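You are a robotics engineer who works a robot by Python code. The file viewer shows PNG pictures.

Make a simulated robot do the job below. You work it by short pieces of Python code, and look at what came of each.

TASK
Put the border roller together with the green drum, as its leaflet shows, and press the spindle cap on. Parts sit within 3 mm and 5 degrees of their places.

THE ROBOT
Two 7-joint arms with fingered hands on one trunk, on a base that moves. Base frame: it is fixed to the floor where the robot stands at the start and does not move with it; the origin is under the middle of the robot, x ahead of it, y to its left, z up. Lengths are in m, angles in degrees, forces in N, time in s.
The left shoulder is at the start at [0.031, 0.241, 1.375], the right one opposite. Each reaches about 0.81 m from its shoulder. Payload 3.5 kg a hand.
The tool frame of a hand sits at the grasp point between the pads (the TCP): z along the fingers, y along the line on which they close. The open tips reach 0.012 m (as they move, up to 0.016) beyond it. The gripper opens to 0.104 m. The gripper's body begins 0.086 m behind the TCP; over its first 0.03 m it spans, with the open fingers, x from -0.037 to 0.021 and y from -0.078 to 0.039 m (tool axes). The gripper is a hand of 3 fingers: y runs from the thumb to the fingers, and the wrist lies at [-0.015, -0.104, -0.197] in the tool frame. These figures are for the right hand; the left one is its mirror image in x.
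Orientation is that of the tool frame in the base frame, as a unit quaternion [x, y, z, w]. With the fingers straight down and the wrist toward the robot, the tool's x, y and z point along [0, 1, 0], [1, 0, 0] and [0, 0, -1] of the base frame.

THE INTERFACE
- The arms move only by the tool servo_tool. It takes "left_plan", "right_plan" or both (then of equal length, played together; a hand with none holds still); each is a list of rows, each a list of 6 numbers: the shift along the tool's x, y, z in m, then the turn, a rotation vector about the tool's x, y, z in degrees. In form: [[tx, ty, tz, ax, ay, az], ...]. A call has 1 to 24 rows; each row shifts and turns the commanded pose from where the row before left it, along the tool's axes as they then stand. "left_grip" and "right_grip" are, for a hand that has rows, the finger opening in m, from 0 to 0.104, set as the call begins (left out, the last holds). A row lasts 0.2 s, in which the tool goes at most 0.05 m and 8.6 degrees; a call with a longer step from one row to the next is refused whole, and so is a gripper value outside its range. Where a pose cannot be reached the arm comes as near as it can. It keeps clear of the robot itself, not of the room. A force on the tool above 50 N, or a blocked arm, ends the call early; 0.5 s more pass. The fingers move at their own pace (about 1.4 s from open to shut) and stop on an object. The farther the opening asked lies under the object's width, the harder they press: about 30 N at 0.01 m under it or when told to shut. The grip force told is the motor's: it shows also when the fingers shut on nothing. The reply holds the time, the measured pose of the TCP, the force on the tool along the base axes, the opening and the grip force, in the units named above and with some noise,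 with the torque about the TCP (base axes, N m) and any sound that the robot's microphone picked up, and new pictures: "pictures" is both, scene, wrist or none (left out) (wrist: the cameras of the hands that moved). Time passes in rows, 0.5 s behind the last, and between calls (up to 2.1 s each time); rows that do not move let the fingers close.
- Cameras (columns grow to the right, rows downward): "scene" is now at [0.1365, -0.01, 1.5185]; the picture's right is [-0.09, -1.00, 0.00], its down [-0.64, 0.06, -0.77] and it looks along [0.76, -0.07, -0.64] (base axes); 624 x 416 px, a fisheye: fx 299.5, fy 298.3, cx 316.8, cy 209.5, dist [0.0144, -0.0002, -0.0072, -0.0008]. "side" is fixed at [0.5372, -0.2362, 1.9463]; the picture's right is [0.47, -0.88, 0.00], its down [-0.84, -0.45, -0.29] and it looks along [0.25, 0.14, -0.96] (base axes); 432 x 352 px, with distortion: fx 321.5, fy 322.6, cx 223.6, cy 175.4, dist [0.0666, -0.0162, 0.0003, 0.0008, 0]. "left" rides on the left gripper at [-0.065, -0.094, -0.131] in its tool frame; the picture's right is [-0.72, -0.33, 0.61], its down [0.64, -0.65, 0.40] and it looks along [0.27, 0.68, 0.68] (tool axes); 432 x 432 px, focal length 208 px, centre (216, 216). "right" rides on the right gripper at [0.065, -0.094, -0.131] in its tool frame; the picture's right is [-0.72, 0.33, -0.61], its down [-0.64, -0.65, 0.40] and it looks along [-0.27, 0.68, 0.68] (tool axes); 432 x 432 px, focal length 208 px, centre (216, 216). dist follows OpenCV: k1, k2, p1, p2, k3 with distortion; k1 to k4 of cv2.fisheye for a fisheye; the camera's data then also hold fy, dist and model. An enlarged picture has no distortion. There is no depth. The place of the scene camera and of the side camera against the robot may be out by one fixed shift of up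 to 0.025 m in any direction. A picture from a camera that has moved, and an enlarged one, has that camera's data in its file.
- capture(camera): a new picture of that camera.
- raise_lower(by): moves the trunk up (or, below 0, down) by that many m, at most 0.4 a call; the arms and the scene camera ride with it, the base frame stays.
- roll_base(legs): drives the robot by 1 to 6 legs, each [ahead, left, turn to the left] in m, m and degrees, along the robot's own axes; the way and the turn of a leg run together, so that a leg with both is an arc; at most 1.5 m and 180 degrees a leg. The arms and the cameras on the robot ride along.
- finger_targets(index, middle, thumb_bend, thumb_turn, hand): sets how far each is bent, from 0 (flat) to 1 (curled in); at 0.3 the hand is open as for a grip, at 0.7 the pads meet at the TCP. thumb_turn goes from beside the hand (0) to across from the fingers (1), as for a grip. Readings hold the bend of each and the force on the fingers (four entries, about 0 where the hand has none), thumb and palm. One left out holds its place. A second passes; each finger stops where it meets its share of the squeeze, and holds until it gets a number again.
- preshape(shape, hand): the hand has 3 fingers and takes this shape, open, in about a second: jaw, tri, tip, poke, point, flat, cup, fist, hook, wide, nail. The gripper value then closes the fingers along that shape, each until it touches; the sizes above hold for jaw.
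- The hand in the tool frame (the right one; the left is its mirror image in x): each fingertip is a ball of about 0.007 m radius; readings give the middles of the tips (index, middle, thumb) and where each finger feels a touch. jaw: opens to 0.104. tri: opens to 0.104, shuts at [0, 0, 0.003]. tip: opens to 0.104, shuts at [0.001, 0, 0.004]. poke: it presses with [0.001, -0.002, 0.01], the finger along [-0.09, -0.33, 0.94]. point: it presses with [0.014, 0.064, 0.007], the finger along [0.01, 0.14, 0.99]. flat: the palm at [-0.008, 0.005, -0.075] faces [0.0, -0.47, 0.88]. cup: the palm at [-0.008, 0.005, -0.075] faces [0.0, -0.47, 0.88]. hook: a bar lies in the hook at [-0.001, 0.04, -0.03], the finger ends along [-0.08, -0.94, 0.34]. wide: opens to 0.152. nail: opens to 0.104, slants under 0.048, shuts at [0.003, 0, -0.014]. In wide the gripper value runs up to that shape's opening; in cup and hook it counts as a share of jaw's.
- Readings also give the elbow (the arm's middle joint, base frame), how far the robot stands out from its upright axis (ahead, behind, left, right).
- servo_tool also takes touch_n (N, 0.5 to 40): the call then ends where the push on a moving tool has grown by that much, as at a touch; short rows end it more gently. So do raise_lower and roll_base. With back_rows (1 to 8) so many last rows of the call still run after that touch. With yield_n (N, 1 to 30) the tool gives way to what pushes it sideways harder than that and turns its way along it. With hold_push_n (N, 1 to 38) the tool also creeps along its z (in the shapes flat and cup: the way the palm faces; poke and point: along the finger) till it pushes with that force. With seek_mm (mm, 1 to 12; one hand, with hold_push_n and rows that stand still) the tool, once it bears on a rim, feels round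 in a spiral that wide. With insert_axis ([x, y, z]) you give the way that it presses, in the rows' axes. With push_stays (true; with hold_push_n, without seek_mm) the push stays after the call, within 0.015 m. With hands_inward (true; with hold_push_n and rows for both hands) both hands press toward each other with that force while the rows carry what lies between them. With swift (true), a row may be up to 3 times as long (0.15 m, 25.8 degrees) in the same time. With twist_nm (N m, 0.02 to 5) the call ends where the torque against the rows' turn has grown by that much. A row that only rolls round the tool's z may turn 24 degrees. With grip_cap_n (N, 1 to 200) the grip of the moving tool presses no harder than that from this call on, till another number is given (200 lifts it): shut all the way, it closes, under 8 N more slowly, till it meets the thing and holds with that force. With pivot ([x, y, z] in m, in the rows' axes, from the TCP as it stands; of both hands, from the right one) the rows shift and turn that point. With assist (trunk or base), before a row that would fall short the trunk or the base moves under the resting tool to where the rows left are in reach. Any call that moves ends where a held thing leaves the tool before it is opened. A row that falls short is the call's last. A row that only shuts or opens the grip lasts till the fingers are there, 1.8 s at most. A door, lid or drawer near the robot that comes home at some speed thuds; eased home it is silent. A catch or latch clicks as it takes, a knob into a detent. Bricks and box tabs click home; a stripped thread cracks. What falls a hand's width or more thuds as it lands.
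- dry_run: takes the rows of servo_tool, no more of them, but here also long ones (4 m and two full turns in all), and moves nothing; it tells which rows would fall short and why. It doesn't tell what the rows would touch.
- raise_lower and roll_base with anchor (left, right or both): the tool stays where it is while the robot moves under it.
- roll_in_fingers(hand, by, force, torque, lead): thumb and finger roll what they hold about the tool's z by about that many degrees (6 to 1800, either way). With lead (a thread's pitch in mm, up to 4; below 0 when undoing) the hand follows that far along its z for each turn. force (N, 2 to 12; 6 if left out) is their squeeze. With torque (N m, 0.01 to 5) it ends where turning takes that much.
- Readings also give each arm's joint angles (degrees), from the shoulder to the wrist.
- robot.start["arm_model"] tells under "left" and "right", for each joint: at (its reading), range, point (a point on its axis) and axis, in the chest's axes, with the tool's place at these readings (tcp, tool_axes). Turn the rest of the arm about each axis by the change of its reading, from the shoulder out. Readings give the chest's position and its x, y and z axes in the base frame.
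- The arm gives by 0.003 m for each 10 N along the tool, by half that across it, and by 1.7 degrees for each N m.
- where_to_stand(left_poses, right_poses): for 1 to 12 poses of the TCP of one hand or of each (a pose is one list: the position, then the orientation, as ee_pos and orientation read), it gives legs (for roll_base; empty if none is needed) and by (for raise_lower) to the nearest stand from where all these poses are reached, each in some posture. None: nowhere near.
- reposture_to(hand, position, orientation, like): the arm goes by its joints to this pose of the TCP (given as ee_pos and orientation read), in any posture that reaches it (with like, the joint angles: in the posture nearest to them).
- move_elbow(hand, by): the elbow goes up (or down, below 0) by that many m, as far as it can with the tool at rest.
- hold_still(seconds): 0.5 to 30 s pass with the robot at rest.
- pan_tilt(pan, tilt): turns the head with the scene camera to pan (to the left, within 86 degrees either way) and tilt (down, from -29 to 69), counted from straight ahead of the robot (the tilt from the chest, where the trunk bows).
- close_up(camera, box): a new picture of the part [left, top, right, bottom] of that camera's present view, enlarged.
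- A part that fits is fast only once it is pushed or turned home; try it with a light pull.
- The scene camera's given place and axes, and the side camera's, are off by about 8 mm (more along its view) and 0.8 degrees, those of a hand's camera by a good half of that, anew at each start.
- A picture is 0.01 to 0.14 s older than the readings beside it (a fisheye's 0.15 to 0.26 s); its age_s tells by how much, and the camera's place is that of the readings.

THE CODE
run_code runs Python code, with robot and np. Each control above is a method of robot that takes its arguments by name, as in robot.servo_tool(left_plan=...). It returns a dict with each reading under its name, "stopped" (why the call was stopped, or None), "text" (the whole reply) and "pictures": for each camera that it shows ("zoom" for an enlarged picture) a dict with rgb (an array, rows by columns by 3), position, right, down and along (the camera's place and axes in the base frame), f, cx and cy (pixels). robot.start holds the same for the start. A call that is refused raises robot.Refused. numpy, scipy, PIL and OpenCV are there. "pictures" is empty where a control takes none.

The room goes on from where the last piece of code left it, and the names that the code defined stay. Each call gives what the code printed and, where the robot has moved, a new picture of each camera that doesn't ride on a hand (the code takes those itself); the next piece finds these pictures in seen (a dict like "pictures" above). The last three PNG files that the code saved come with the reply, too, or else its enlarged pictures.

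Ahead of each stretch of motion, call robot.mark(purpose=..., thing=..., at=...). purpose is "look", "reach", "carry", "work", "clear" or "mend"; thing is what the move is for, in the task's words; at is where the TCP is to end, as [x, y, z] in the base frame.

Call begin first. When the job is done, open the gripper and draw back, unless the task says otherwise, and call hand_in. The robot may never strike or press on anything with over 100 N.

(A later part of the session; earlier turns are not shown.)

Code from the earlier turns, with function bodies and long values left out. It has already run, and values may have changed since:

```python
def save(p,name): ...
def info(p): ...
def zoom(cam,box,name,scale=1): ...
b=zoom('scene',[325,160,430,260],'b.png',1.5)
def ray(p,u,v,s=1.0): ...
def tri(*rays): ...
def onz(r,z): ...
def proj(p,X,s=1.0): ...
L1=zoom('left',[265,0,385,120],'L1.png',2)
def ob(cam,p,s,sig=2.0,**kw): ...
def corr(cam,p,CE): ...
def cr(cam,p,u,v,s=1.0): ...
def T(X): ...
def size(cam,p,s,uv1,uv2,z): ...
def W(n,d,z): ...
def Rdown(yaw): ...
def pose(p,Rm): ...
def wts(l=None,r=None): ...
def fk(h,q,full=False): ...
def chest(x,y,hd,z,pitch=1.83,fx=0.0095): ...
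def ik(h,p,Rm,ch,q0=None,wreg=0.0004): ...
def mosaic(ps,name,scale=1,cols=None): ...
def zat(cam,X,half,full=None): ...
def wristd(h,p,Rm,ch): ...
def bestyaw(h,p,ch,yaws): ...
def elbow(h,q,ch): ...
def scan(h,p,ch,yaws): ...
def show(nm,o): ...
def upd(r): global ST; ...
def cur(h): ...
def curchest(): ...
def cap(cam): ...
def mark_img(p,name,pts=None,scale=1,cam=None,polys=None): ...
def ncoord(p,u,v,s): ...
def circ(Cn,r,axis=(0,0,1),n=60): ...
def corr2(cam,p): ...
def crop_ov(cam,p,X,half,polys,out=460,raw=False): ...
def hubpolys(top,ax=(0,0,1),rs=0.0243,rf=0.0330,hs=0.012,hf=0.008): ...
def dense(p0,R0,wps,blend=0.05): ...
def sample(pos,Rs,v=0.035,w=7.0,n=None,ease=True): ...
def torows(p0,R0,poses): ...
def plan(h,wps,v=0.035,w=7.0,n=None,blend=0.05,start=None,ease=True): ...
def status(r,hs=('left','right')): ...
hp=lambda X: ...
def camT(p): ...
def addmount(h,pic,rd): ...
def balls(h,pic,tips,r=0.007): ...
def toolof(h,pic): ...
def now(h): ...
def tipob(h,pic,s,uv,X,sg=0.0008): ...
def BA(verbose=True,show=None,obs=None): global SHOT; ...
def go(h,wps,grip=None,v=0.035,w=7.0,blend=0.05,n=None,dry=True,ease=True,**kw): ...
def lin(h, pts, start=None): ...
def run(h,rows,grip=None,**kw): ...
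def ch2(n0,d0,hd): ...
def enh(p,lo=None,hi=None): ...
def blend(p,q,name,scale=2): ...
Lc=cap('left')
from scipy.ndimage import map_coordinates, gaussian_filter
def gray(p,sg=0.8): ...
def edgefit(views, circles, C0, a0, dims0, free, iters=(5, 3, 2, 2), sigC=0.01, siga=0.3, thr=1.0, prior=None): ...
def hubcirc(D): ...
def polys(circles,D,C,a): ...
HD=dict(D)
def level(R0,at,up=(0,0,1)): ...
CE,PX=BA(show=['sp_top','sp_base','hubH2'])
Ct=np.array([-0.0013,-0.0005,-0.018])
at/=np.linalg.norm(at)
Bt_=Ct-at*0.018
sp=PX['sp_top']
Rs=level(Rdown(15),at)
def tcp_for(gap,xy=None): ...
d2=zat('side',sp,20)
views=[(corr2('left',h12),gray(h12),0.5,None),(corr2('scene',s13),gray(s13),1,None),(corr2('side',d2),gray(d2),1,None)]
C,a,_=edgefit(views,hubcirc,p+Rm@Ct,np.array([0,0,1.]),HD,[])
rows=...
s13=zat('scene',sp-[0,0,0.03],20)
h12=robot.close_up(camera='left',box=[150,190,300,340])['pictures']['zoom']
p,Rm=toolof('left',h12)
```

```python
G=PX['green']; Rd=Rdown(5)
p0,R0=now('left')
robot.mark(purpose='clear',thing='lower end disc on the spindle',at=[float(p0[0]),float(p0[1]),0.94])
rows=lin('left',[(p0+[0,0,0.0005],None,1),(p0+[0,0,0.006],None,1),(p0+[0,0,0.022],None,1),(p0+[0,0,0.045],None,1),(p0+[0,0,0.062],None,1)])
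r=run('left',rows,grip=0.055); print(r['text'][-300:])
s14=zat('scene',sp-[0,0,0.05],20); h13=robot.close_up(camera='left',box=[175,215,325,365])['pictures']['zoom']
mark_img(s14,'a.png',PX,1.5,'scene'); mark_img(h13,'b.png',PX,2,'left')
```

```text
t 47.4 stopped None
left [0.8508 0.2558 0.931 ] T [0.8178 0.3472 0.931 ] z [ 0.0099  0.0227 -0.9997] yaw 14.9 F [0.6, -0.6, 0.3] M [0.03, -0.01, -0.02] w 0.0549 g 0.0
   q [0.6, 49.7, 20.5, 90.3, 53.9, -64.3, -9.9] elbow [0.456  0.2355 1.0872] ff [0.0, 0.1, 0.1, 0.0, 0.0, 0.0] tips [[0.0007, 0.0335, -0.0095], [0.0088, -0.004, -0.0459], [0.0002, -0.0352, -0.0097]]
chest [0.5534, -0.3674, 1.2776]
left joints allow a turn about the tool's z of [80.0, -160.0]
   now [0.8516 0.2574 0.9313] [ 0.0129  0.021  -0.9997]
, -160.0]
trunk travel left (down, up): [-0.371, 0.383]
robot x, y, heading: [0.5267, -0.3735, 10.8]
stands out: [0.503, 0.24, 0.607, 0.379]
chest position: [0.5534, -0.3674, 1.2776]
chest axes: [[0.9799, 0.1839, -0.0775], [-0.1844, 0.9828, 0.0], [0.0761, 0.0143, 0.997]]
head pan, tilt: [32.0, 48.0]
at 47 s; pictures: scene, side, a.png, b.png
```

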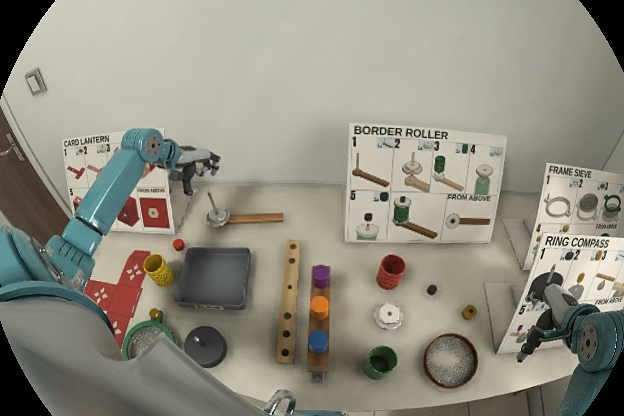

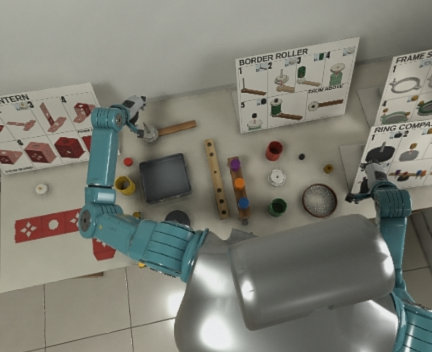

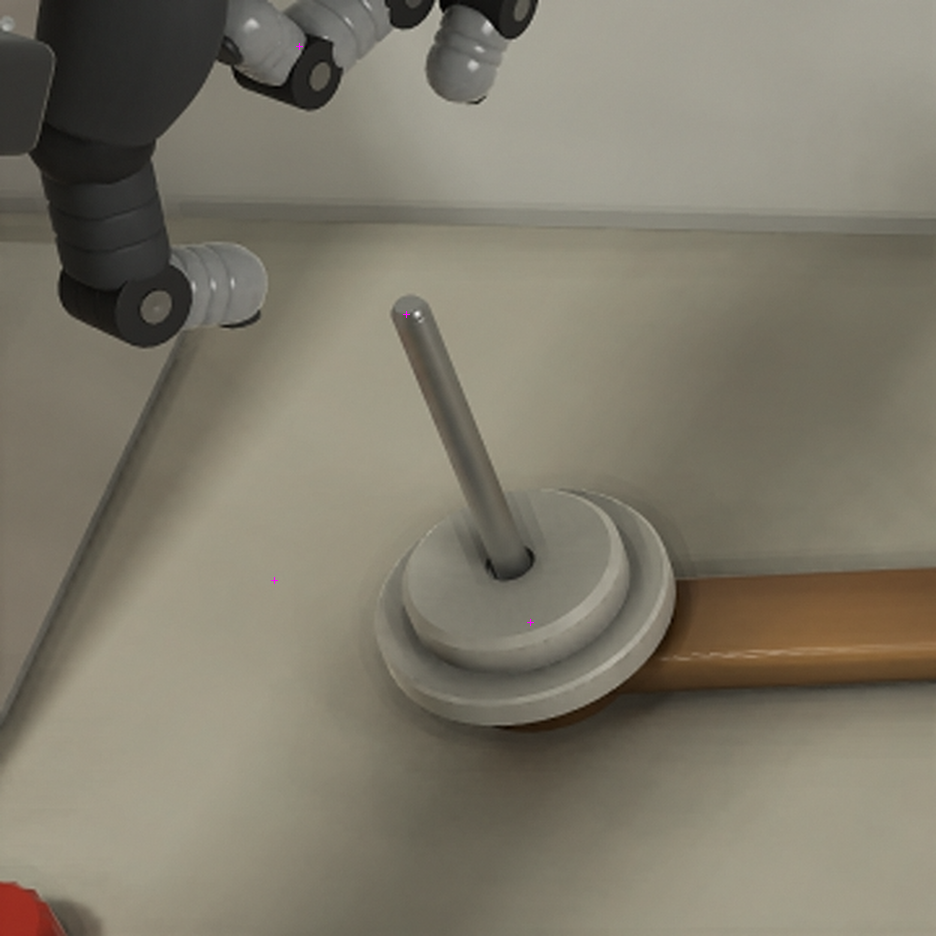

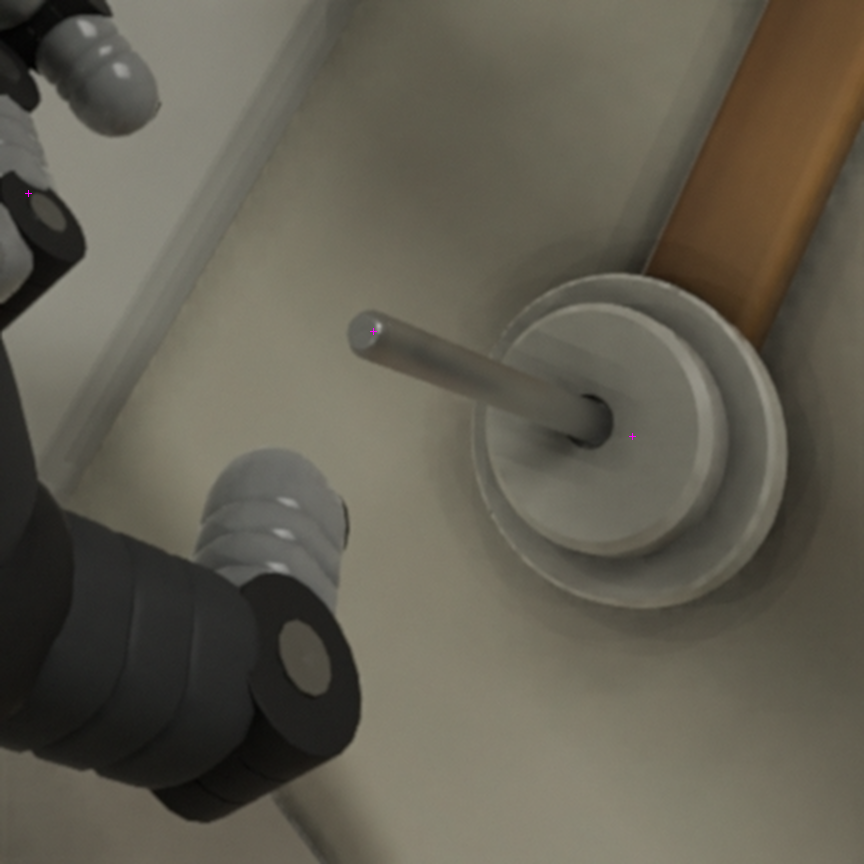

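```python
d3=zat('side',sp-[0,0,0.05],20)
views=[(corr2('left',h13),gray(h13),1,None),(corr2('scene',s14),gray(s14),1,None),(corr2('side',d3),gray(d3),1,None)]
HL,aL,_=edgefit(views,hubcirc,PX['sp_base']+[0.0005,0.0005,0.018],np.array([0,0,1.]),HD,[]); print('lower hub top',HL,aL)
for cam,pic,uv,s in [('scene',s14,(410,306),1.5),('left',h13,(365,333),2)]: print(cam,onz(ray(corr2(cam,pic),*uv,s),sp[2]))
DD=dict(ro=0.028,ri=0.025,h=0.070)
def drumcirc(D): return [(D['ro'],0.0005,'all'),(D['ri'],0.0005,'all'),(D['ro'],D['h'],'front')]
s15=zat('scene',G-[0,0,0.03],20); d4=zat('side',G-[0,0,0.03],20)
def grayc(p): 
    im=np.asarray(p['rgb']).astype(float); return gaussian_filter(im[...,0]*0.5+im[...,1]*0.5,0.8)
views=[(corr2('scene',s15),grayc(s15),1,None),(corr2('side',d4),grayc(d4),1,None),(corr2('scene',b),grayc(b),1,None),(corr2('left',L1),grayc(L1),1,None)]
GC,aG,DD=edgefit(views,drumcirc,G,np.array([0,0,1.]),DD,list(DD),siga=0.001,iters=(7,4,3,2)); print(GC,aG)
mosaic([crop_ov('scene',s15,GC-[0,0,.03],230,polys(drumcirc,DD,GC,aG),460),crop_ov('side',d4,GC-[0,0,.03],70,polys(drumcirc,DD,GC,aG),460),crop_ov('scene',b,GC-[0,0,.03],90,polys(drumcirc,DD,GC,aG),460)],'m.png')
```

```text
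n 1018 med 0.5 {'rs': np.float64(0.0243), 'c': np.float64(0.0021), 'cr': np.float64(0.002), 'rh': np.float64(0.0054), 'rf': np.float64(0.0327), 'cf': np.float64(0.001), 'hs': np.float64(0.0098), 'hf': np.float64(0.0079)}
lower hub top [0.8517 0.2551 0.8178] [ 0.0073 -0.0066  1.    ]
scene [0.8533 0.2562 0.8982]
left [0.8516 0.2563 0.8982]
n 978 med 0.41 {'ro': np.float64(0.028), 'ri': np.float64(0.0251), 'h': np.float64(0.0693)}
[ 0.8251 -0.3059  0.8501] [ 0.0033 -0.0009  1.    ]
at 47 s; pictures: m.png
```

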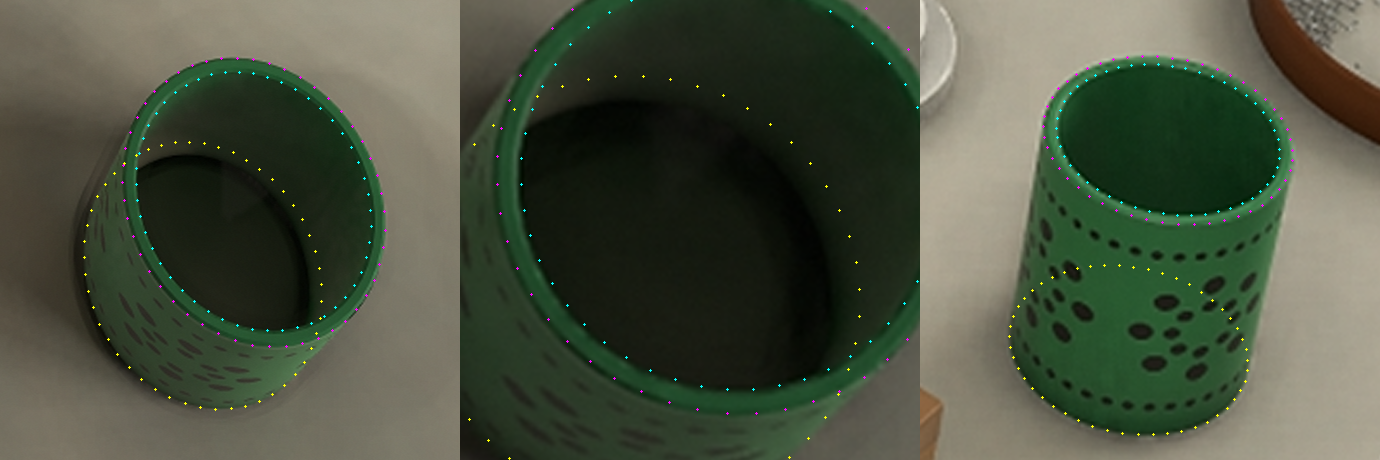

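```python
tgt=GC-Rd@[0.0015,0,0]
robot.mark(purpose='reach',thing='green drum',at=[float(tgt[0]),float(tgt[1]),0.838])
r=go('left',[(W(0.62,0.60,0.955),Rdown(10)),(np.array([tgt[0],tgt[1],0.945])+[0.005,0.02,0],Rd),([tgt[0],tgt[1],0.89],Rd)],grip=0.08,v=0.042,blend=0.06)
r=upd(robot.preshape(shape='jaw',hand='left'))
Lc=cap('left'); mark_img(Lc,'a.png',PX,2,'left',polys=polys(drumcirc,DD,GC,aG))
h14=zat('left',GC-[0,0,0.02],70,Lc); mark_img(h14,'b.png',PX,2,'left',polys=polys(drumcirc,DD,GC,aG))
```

```text
left hand would fall short: row 14, 15, 16 (row 14: the arm would meet the robot's body; short by 0.01 m and 0.0 degrees; the last pose is in reach with the trunk moved by 0.05 m; with assist the robot looks for a place from which the rows are in reach)
left fingertips at the last pose, as now bent (base frame): [[0.861, -0.306, 0.899], [0.823, -0.301, 0.937], [0.793, -0.312, 0.899]]
Traceback (most recent call last):
  File "code51", line 4, in <module>
    r=go('left',[(W(0.62,0.60,0.955),Rdown(10)),(np.array([tgt[0],tgt[1],0.945])+[0.005,0.02,0],Rd),([tgt[0],tgt[1],0.89],Rd)],grip=0.08,v=0.042,blend=0.06)
  File "code28", line 7, in go
    if not t.startswith('every row'): print(t); raise Exception('dry run')
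                                                ^^^^^^^^^^^^^^^^^^^^^^^^^^
Exception: dry run
at 47 s; pictures: scene, side
```

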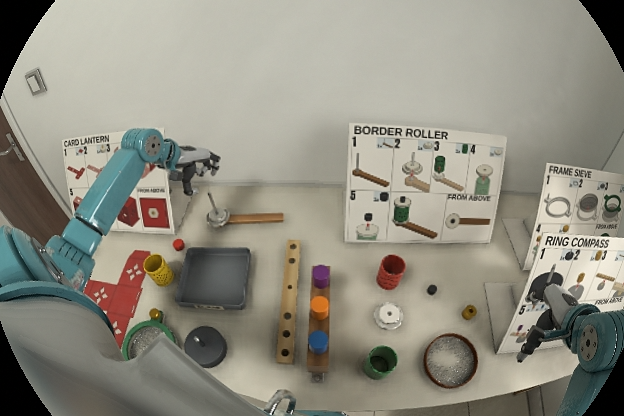

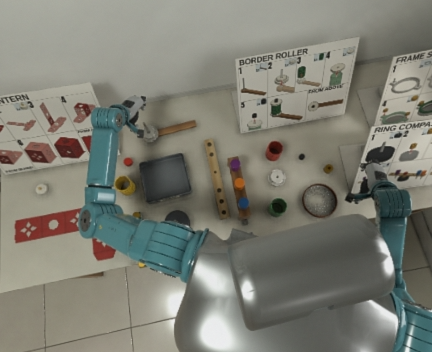

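```python
def dry(h,wps,**kw):
    rows,poses=plan(h,wps,start=now(h),**kw)
    return len(rows),robot.dry_run(**{h+'_plan':rows})['text'].split('\n')[0]
for yaw in [-15,-25,-35,-50]:
    Rd=Rdown(yaw); tgt=GC-Rd@[0.0015,0,0]
    print(yaw,dry('left',[(W(0.62,0.60,0.95),Rdown((15+yaw)/2-5)),(np.array([tgt[0],tgt[1],0.935])+[0.012,0.025,0],Rd),([tgt[0],tgt[1],0.89],Rd),([tgt[0],tgt[1],0.836],Rd),([tgt[0],tgt[1],0.90],Rd),(W(0.52,0.745,0.97),Rd)],v=0.05,w=8.5,blend=0.03))
```

```text
-15 (18, 'every row is in reach')
-25 (18, 'every row is in reach')
-35 (18, 'every row is in reach')
-50 (18, 'every row is in reach')
at 47 s; pictures: scene, side
```

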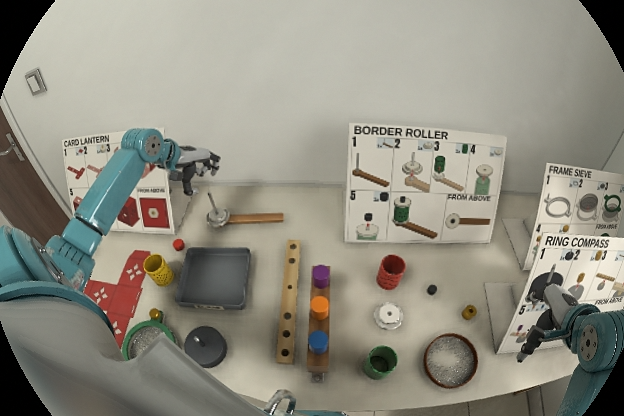

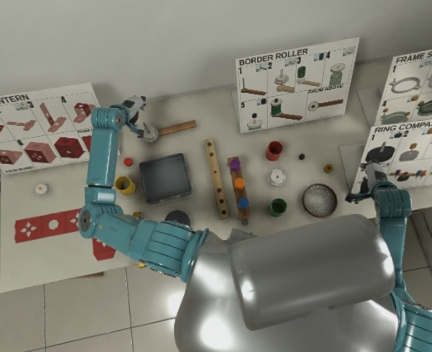

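```python
Rd=Rdown(-22); tgt=GC-Rd@[0.0015,0,0]
robot.mark(purpose='reach',thing='green drum',at=[float(tgt[0]),float(tgt[1]),0.838])
r=go('left',[(W(0.62,0.60,0.95),Rdown(-8)),(np.array([tgt[0],tgt[1],0.935])+[0.012,0.025,0],Rd),([tgt[0],tgt[1],0.89],Rd)],grip=0.10,v=0.042,blend=0.05)
r=upd(robot.preshape(shape='jaw',hand='left'))
Lc=cap('left'); mark_img(Lc,'a.png',PX,2,'left',polys=polys(drumcirc,DD,GC,aG))
h14=zat('left',GC-[0,0,0.02],70,Lc); mark_img(h14,'b.png',PX,2,'left',polys=polys(drumcirc,DD,GC,aG))
```

```text
t 51.0 stopped None
left [ 0.8259 -0.308   0.89  ] T [0.4382 0.7648 0.89  ] z [-0.0022  0.0033 -1.    ] yaw -21.6 F [-0.5, 0.2, 0.0] M [-0.04, 0.03, 0.02] w 0.0969 g 0.0
   q [6.2, 12.3, -49.9, 127.9, -3.3, -84.9, 20.3] elbow [0.3726 0.4131 0.9785] ff [0.1, 0.0, 0.0, 0.0, 0.0, 0.1] tips [[-0.001, 0.0583, 0.003], [0.0088, -0.004, -0.0459], [0.0003, -0.0587, 0.0018]]
chest [0.5535, -0.3674, 1.2774]
left joints allow a turn about the tool's z of [210.0, -10.0]
   now [ 0.8256 -0.3082  0.8893] err [ 0.001  -0.0009 -0.0007] rot err [0.17 0.34 0.52] rows 16
at 53 s; pictures: scene, side, a.png, b.png
```

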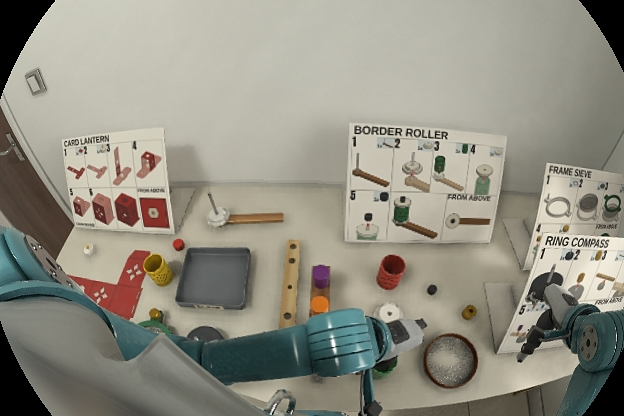

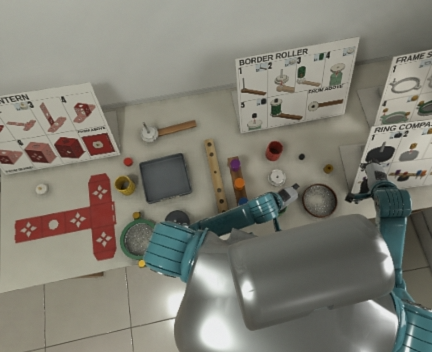

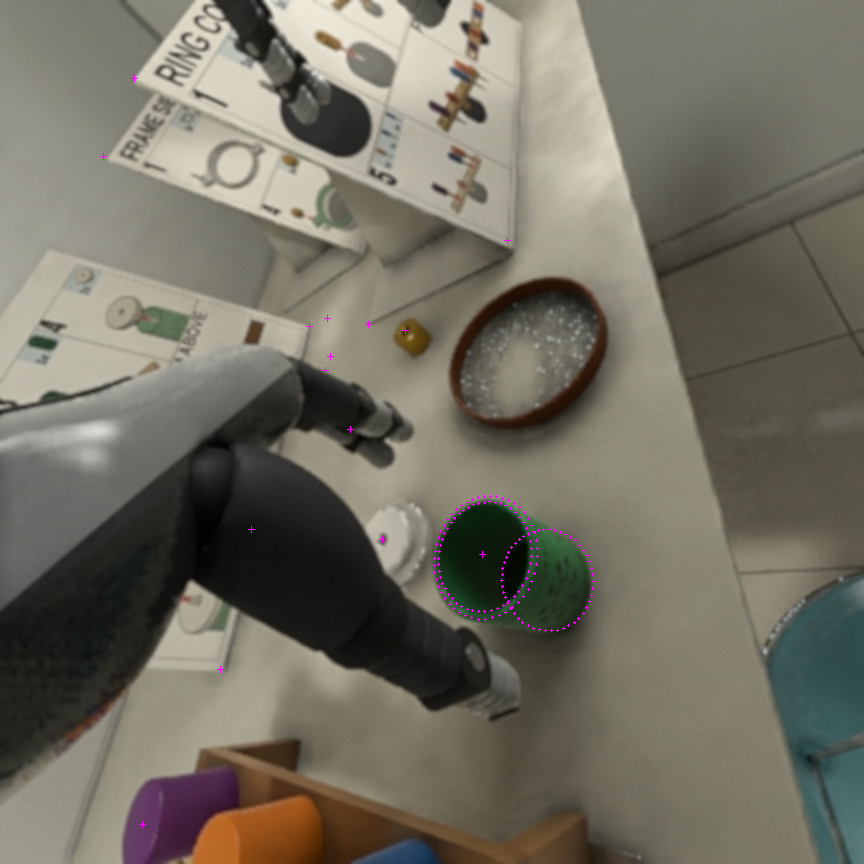

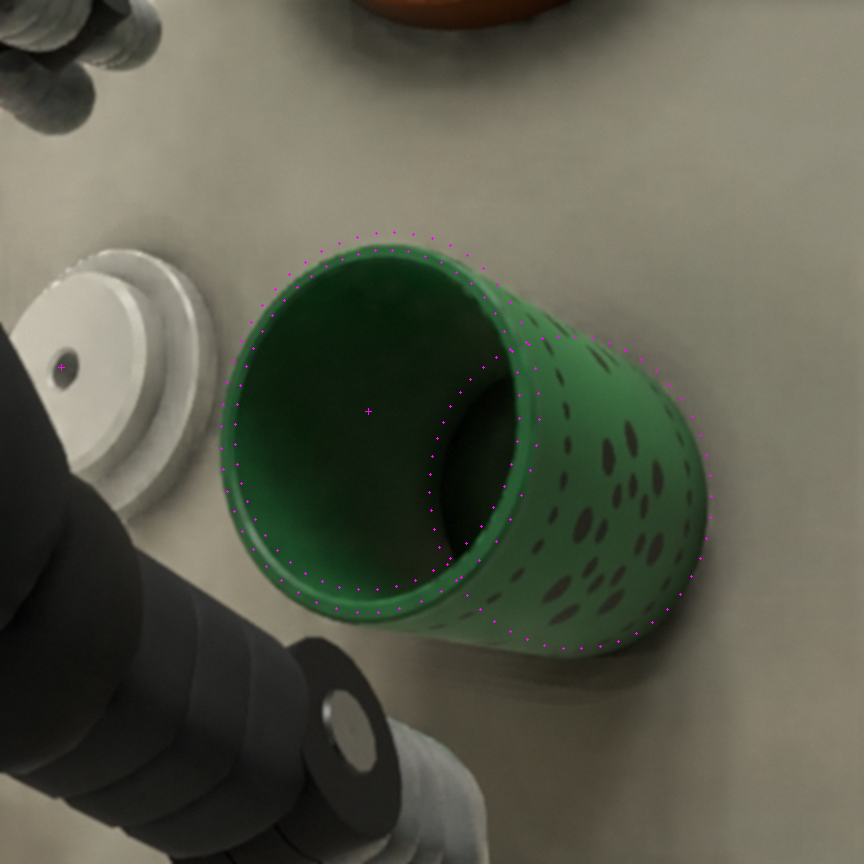

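```python
views=[(corr2('left',h14),grayc(h14),1,None)]
G2,_,_=edgefit(views,drumcirc,GC,np.array([0,0,1.]),DD,[],siga=0.001,sigC=0.002,iters=(7,4,3,2)); print(G2)
Gm=onz((np.array(corr2('left',h14)['position']),(G2-corr2('left',h14)['position'])),0.850); print(Gm)
tgt=(Gm+GC)/2-Rd@[0.0015,0,0]
r=go('left',[([tgt[0],tgt[1],0.838],Rd)],grip=0.074,v=0.016)
h15=zat('left',GC-[0,0,0.02],80); mark_img(h15,'b.png',PX,2,'left',polys=polys(drumcirc,DD,GC,aG))
```

```text
n 239 med 0.24 {'ro': np.float64(0.028), 'ri': np.float64(0.0251), 'h': np.float64(0.0693)}
[ 0.8252 -0.3041  0.8487]
[ 0.8243 -0.3044  0.85  ]
t 56.5 stopped None
left [ 0.823  -0.307   0.8399] T [0.4366 0.7622 0.8399] z [ 0.0034 -0.005  -1.    ] yaw -22.0 F [0.0, -0.3, 0.2] M [-0.01, -0.01, 0.0] w 0.0721 g 0.0
   q [3.0, 15.0, -50.2, 120.6, -4.3, -72.9, 21.2] elbow [0.3625 0.391  0.9797] ff [0.1, 0.0, 0.0, 0.0, 0.0, 0.1] tips [[-0.0058, 0.0426, 0.0037], [0.011, 0.0439, 0.0038], [-0.0003, -0.0447, 0.0029]]
chest [0.5536, -0.3673, 1.2774]
left joints allow a turn about the tool's z of [240.0, -20.0]
   now [ 0.8256 -0.3066  0.839 ] err [ 0.0014 -0.0001  0.001 ] rot err [-0.15 -0.04 -0.17] rows 5
at 57 s; pictures: scene, side, b.png
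```

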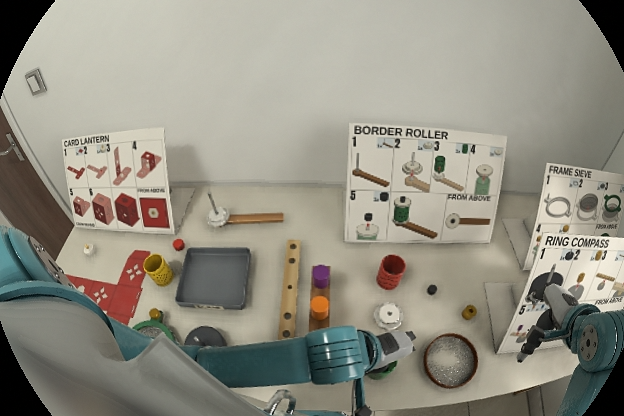

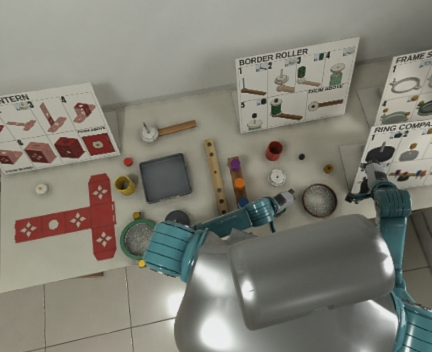

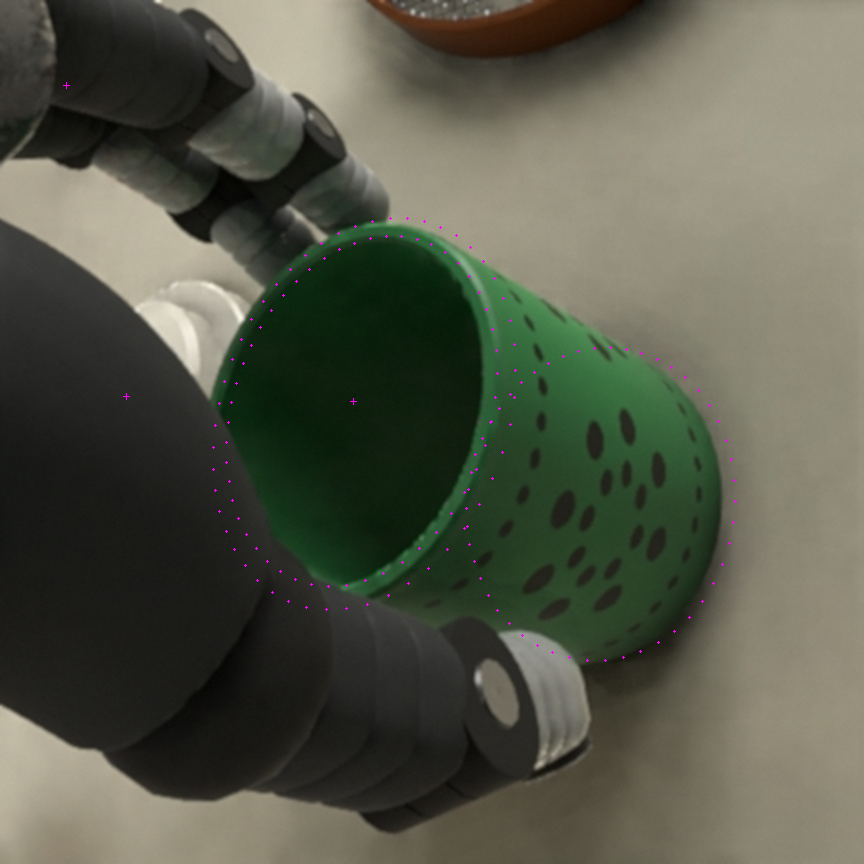

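```python
r=run('left',[[0]*6]*3,grip=0.04,grip_cap_n=12)
h16=robot.close_up(camera='left',box=[150,190,310,350])['pictures']['zoom']
assert r['left_gripper_force']>8 and min(r['left_finger forces'][0],r['left_finger forces'][1])>1
p0,R0=now('left'); Rs=Rdown(15)
tg=np.array([HL[0],HL[1],0.985])-Rs@[0.0015,0,0]
robot.mark(purpose='carry',thing='green drum onto the lower end disc',at=[float(tg[0]),float(tg[1]),0.866])
r=go('left',[(p0+[0,0,0.04],Rd),(W(0.51,0.75,0.975),Rd),(W(0.62,0.62,0.99),Rdown(-10)),(tg,Rs)],v=0.036,blend=0.04)
s16=zat('scene',sp+[0,0,0.02],20); h17=robot.close_up(camera='left',box=[160,190,330,360])['pictures']['zoom']; d5=zat('side',sp,20)
mark_img(s16,'a.png',None,1.5,'scene'); mark_img(h17,'b.png',None,2,'left'); mark_img(d5,'c.png',None,2,'side')
```

```text
t 57.9 stopped None
left [ 0.823  -0.3069  0.84  ] T [0.4366 0.7621 0.84  ] z [ 0.0034 -0.005  -1.    ] yaw -22.0 F [0.8, -0.2, 0.1] M [-0.02, 0.02, -0.01] w 0.0486 g 12.0
   q [3.0, 15.0, -50.2, 120.6, -4.3, -73.0, 21.2] elbow [0.3625 0.391  0.9797] ff [6.8, 4.3, 0.1, 0.0, 11.0, 0.0] tips [[-0.006, 0.0318, 0.0031], [0.0105, 0.0319, 0.0037], [0.0002, -0.0315, 0.0032]]
chest [0.5535, -0.3674, 1.2774]
left_mean force [0.1, 0.0, 0.07]
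left_touch [[-0.0046, 0.0266, 0.004], [0.0088, 0.0269, 0.0034], [0.0002, -0.0264, 0.0029]]
right_mean force [-0.01, 0.02, -0.02]
left joints allow a turn about the tool's z of [240.0, -20.0]
   now [ 0.8256 -0.3066  0.8392] [ 0.0008 -0.0023 -1.    ]
t 62.6 stopped None
left [0.8518 0.2523 0.9856] T [0.8163 0.3506 0.9856] z [ 0.0016 -0.0012 -1.    ] yaw 15.0 F [0.2, -0.5, 0.1] M [0.0, -0.03, -0.01] w 0.0487 g 12.3
   q [8.1, 46.4, 27.2, 94.3, 50.8, -79.7, -11.4] elbow [0.4732 0.2584 1.0782] ff [6.8, 4.3, 0.0, 0.0, 10.7, 0.0] tips [[-0.006, 0.0312, 0.0042], [0.0105, 0.0319, 0.0037], [0.0002, -0.0315, 0.0032]]
chest [0.5544, -0.3677, 1.2777]
left_touch [[-0.0037, 0.0265, 0.0044], [0.0088, 0.0272, 0.0048], [-0.0007, -0.0268, 0.0033]]
left joints allow a turn about the tool's z of [90.0, -170.0]
   now [0.8521 0.2544 0.9852] err [-0.0001  0.0008  0.0002] rot err [-0.15 -0.06 -0.12] rows 20
at 63 s; pictures: scene, side, a.png, b.png, c.png
```

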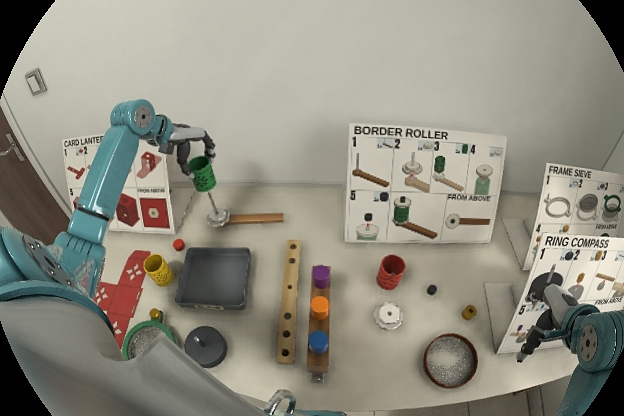

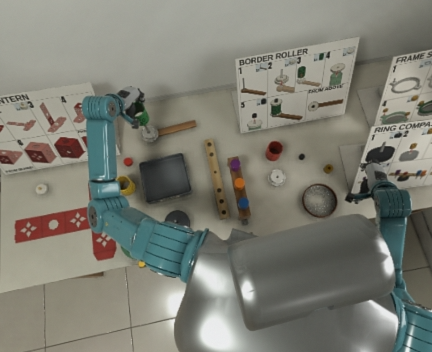

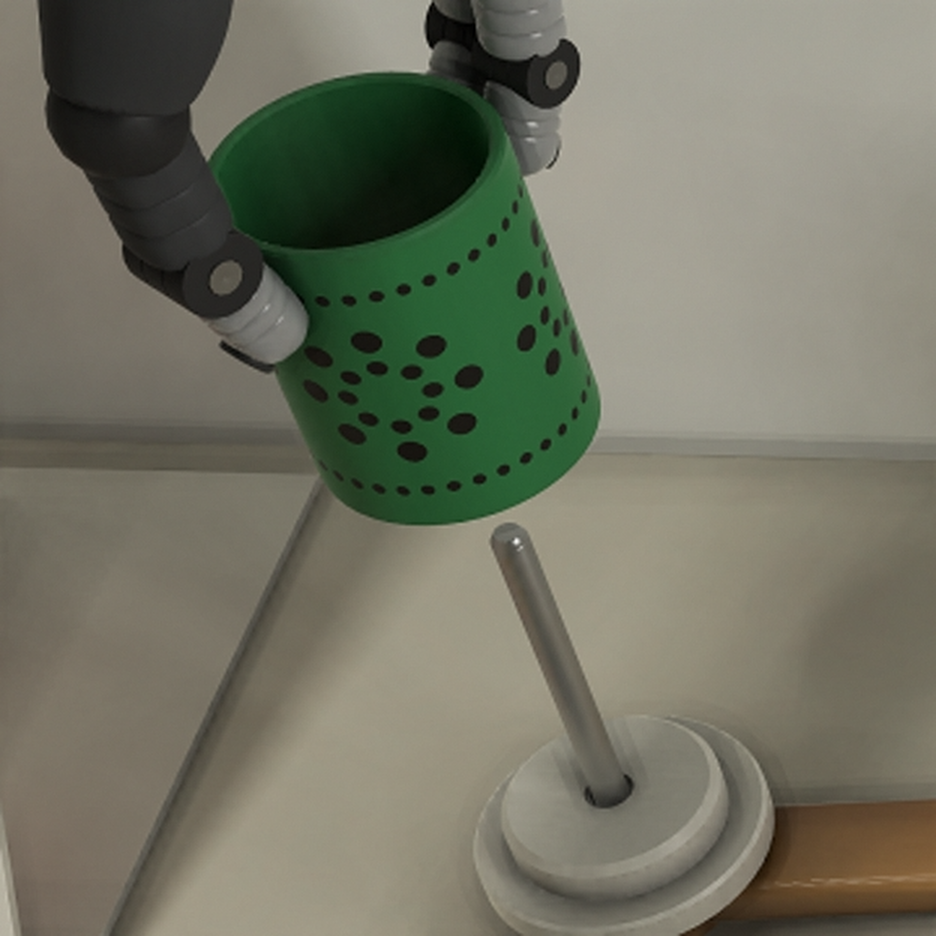

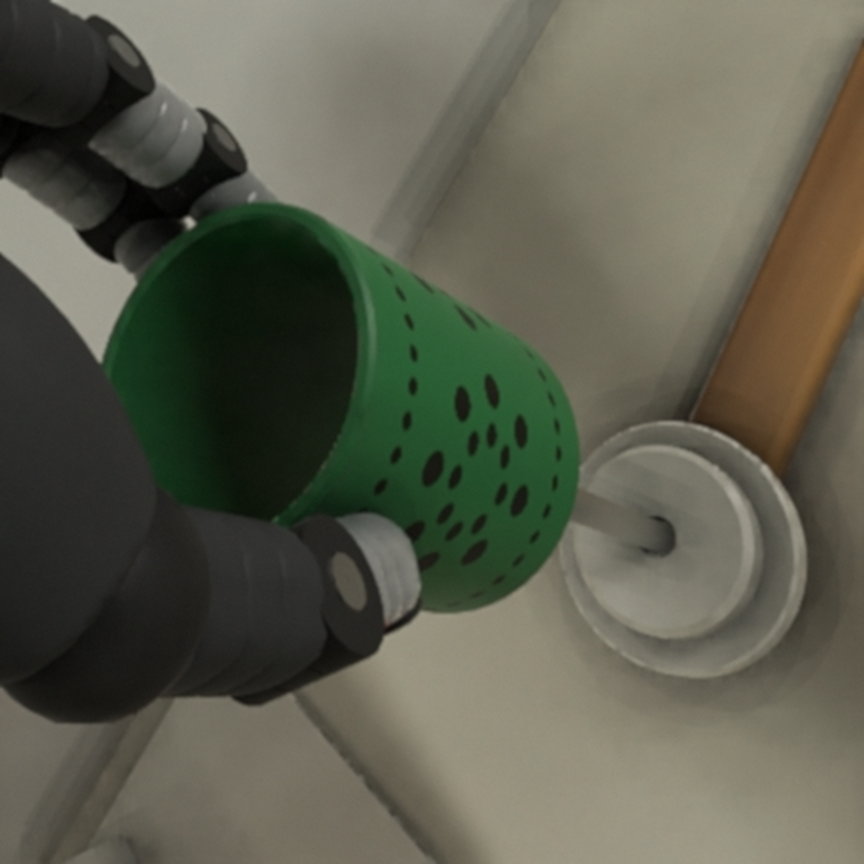

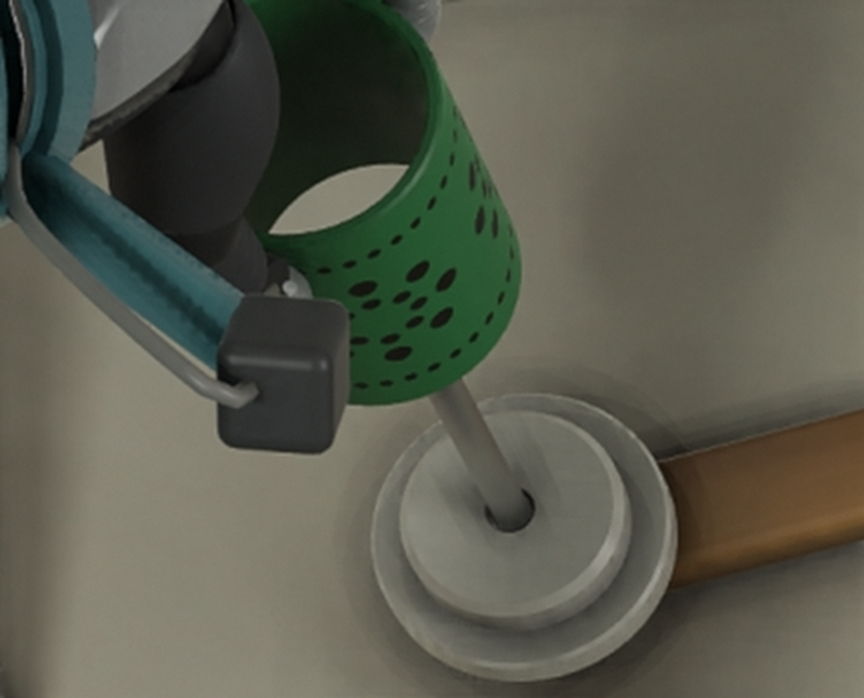

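```python
p,Rm=toolof('left',h17)
def fitboth(sS,hL,dS):
    p,Rm=toolof('left',hL)
    views=[(corr2('left',hL),grayc(hL),1,None),(corr2('scene',sS),grayc(sS),1,None),(corr2('side',dS),grayc(dS),1,None)]
    Cd,ad,_=edgefit(views,drumcirc,p+Rm@[0.0015,0,-0.011],np.array([0,0,1.]),DD,[],iters=(8,5,3,2))
    return Cd,ad
Cd,ad=fitboth(s16,h17,d5); print(Cd,ad,'tool',Rm.T@(Cd-p),Rm.T@ad,'bottom',Cd-ad*0.0695)
views=[(corr2('left',h17),gray(h17),1,None),(corr2('scene',s16),gray(s16),1,None),(corr2('side',d5),gray(d5),1,None)]
HL2,aL2,_=edgefit(views,hubcirc,HL,np.array([0,0,1.]),HD,[]); print('hub',HL2,aL2,HL)
mosaic([crop_ov('scene',s16,Cd-[0,0,.035],190,polys(drumcirc,DD,Cd,ad),690),crop_ov('left',h17,Cd-[0,0,.035],150,polys(drumcirc,DD,Cd,ad),690)],'m.png')
```

```text
n 497 med 0.6 {'ro': np.float64(0.028), 'ri': np.float64(0.0251), 'h': np.float64(0.0693)}
[0.852  0.2553 0.9989] [ 0.0048 -0.0065  1.    ] tool [ 0.0009  0.0001 -0.0137] [-0.0102  0.0033 -0.9999] bottom [0.8516 0.2558 0.9294]
n 954 med 0.51 {'rs': np.float64(0.0243), 'c': np.float64(0.0021), 'cr': np.float64(0.002), 'rh': np.float64(0.0054), 'rf': np.float64(0.0327), 'cf': np.float64(0.001), 'hs': np.float64(0.0098), 'hf': np.float64(0.0079)}
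hub [0.8518 0.2548 0.8182] [ 0.0097 -0.0119  0.9999] [0.8517 0.2551 0.8178]
at 63 s; pictures: m.png
```

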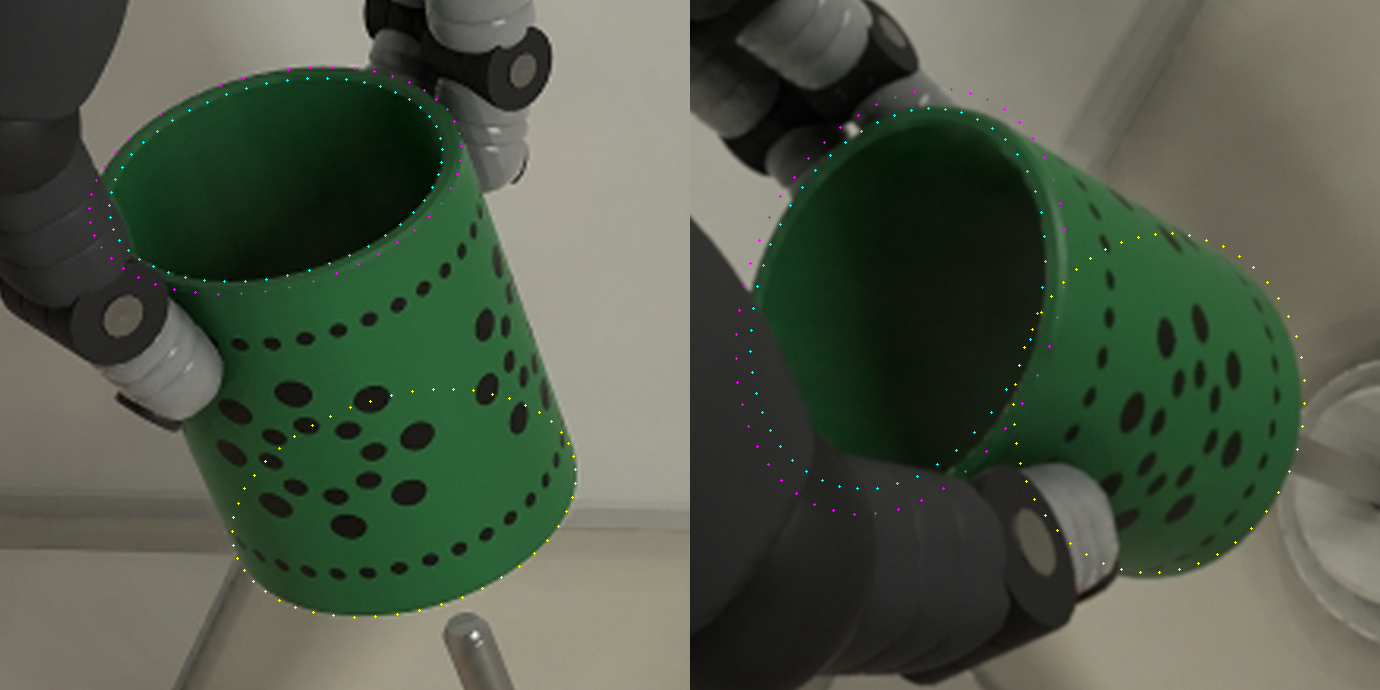

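```python
p0,R0=now('left'); bot=Cd-ad*0.0695
tg=p0+np.array([HL2[0],HL2[1],0.8245])-bot
r=go('left',[(tg,R0)],v=0.025)
s17=zat('scene',HL+[0,0,0.03],20); d6=zat('side',HL+[0,0,0.03],20); h18=robot.close_up(camera='left',box=[160,190,330,360])['pictures']['zoom']
p,Rm=toolof('left',h18)
views=[(corr2('scene',s17),grayc(s17),1,None),(corr2('side',d6),grayc(d6),1,None)]
Cd2,ad2,_=edgefit(views,drumcirc,p+Rm@[0.001,0,-0.0135],np.array([0,0,1.]),DD,[],iters=(8,5,3,2)); print(Cd2,ad2,'bottom - hub',Cd2-ad2*0.0695-HL2)
mosaic([crop_ov('scene',s17,HL+[0,0,.03],230,polys(drumcirc,DD,Cd2,ad2)+[circ(HL2-[0,0,0.002],0.0243),circ(HL2-[0,0,0.011],0.0327)],690),crop_ov('left',h18,HL+[0,0,.02],150,[],690)],'m.png')
```

```text
t 64.1 stopped None
left [0.8521 0.2521 0.8803] T [0.8164 0.3509 0.8803] z [ 0.0004 -0.0028 -1.    ] yaw 15.0 F [0.3, -0.2, -0.7] M [0.01, 0.03, 0.03] w 0.0487 g 12.1
   q [5.4, 39.2, 23.4, 83.7, 47.7, -65.2, -19.7] elbow [0.45   0.2809 1.0485] ff [6.8, 4.3, 0.0, 0.0, 10.8, 0.1] tips [[-0.006, 0.0312, 0.0042], [0.0105, 0.0319, 0.0037], [0.0002, -0.0315, 0.0032]]
chest [0.5544, -0.3677, 1.2777]
left_touch [[-0.004, 0.027, 0.0037], [0.0091, 0.0277, 0.0047], [-0.001, -0.0276, 0.0034]]
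left joints allow a turn about the tool's z of [70.0, -150.0]
   now [0.8528 0.2543 0.8783] err [ 0.0006  0.0008 -0.0019] rot err [-0.02 -0.02 -0.07] rows 6
n 400 med 0.51 {'ro': np.float64(0.028), 'ri': np.float64(0.0251), 'h': np.float64(0.0693)}
[0.8515 0.2541 0.8956] [ 0.0088 -0.0004  1.    ] bottom - hub [-0.0009 -0.0007  0.0079]
at 64 s; pictures: scene, side, m.png
```

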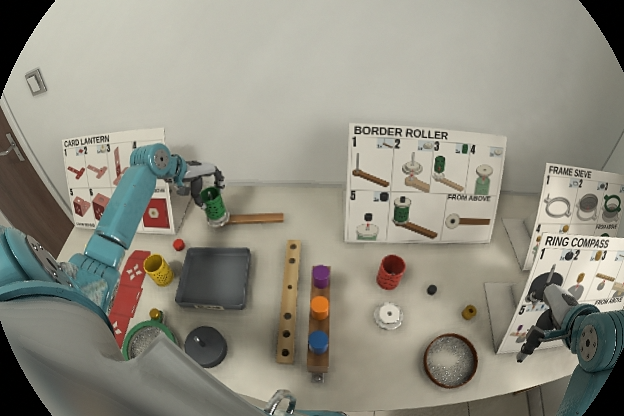

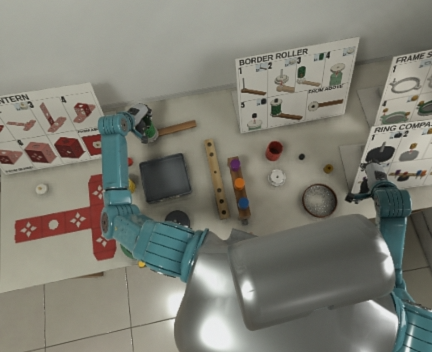

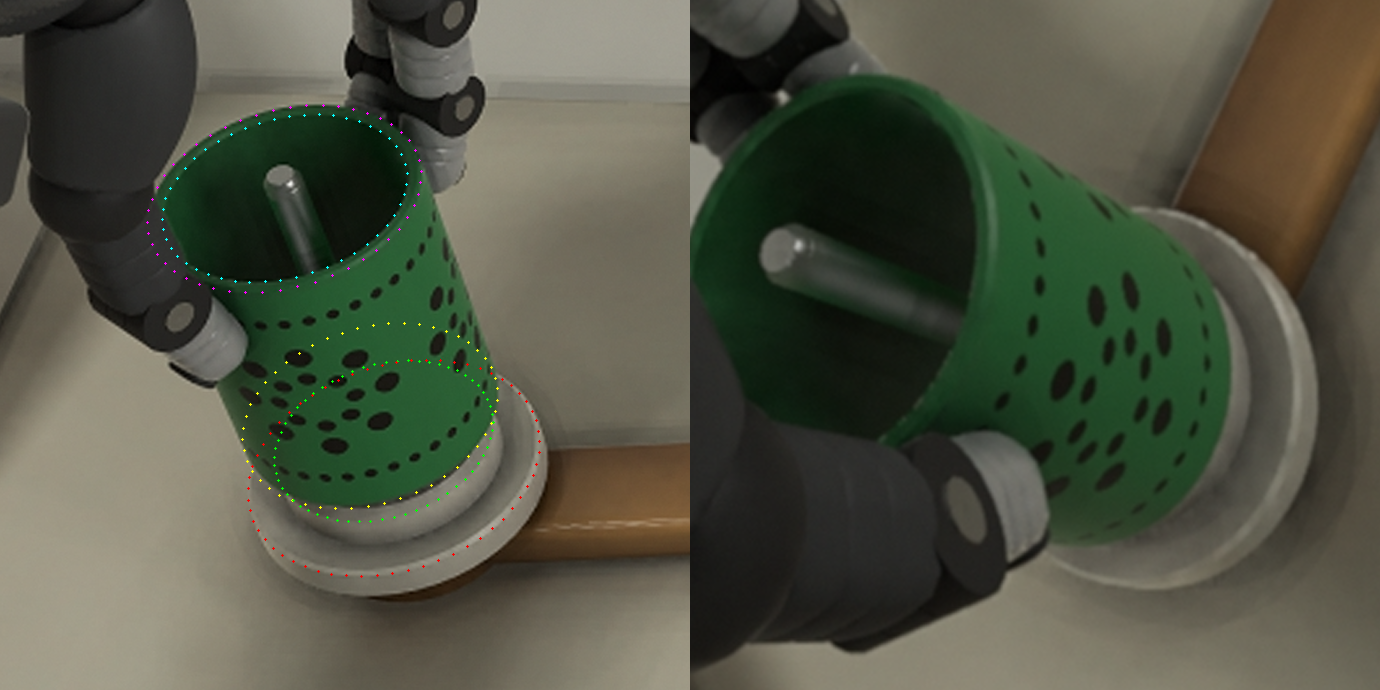

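```python
p0,R0=now('left'); c_=np.array([0.0005,0.0004,0])
rows=lin('left',[(p0+c_+[0,0,-0.005],None,2),(p0+c_+[0,0,-0.015],None,6),(p0+c_+[0,0,-0.022],None,7)])
r=run('left',rows,touch_n=3)
s18=zat('scene',HL+[0,0,0.03],20); d7=zat('side',HL+[0,0,0.03],20); h19=robot.close_up(camera='left',box=[160,190,330,360])['pictures']['zoom']
p,Rm=toolof('left',h19)
views=[(corr2('scene',s18),grayc(s18),1,None),(corr2('side',d7),grayc(d7),1,None)]
Cd3,ad3,_=edgefit(views,drumcirc,p+Rm@[0.001,0,-0.0145],np.array([0,0,1.]),DD,[],iters=(8,5,3,2)); print(Cd3,ad3,'bottom - hub',Cd3-ad3*0.0695-HL2)
mosaic([crop_ov('scene',s18,HL+[0,0,.03],200,[],690),crop_ov('left',h19,HL+[0,0,.02],150,[],690)],'m.png')
```

```text
t 67.1 stopped stopped in row 12 (left hand): the force on the tool changed by as much as was asked; the commanded pose now lies on the row's line, as far along as the tool got
left [0.8519 0.2525 0.864 ] T [0.8165 0.3505 0.864 ] z [ 0.0004 -0.0028 -1.    ] yaw 15.0 F [-1.1, -0.3, 0.9] M [0.01, 0.01, 0.04] w 0.0487 g 12.0
   q [5.8, 38.3, 22.5, 81.2, 47.5, -62.9, -21.2] elbow [0.448  0.2775 1.046 ] ff [6.9, 4.4, 0.0, 0.0, 10.9, 0.0] tips [[-0.006, 0.0312, 0.0042], [0.0105, 0.0319, 0.0037], [0.0002, -0.0315, 0.0032]]
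chest [0.5543, -0.3679, 1.2777]
left_touch [[-0.004, 0.0267, 0.004], [0.0096, 0.0272, 0.0039], [-0.0005, -0.027, 0.0031]]
left joints allow a turn about the tool's z of [60.0, -150.0]
stopped in row 12 (left hand) the force on the tool changed by as much as was asked; the commanded pose now lies on the row's line, as far along as the tool got
   now [0.8526 0.2539 0.863 ] [-0.0002 -0.003  -1.    ]
n 408 med 0.52 {'ro': np.float64(0.028), 'ri': np.float64(0.0251), 'h': np.float64(0.0693)}
[0.853  0.2557 0.8773] [0.0038 0.0052 1.    ] bottom - hub [ 0.001   0.0005 -0.0104]
at 67 s; pictures: scene, side, m.png
```

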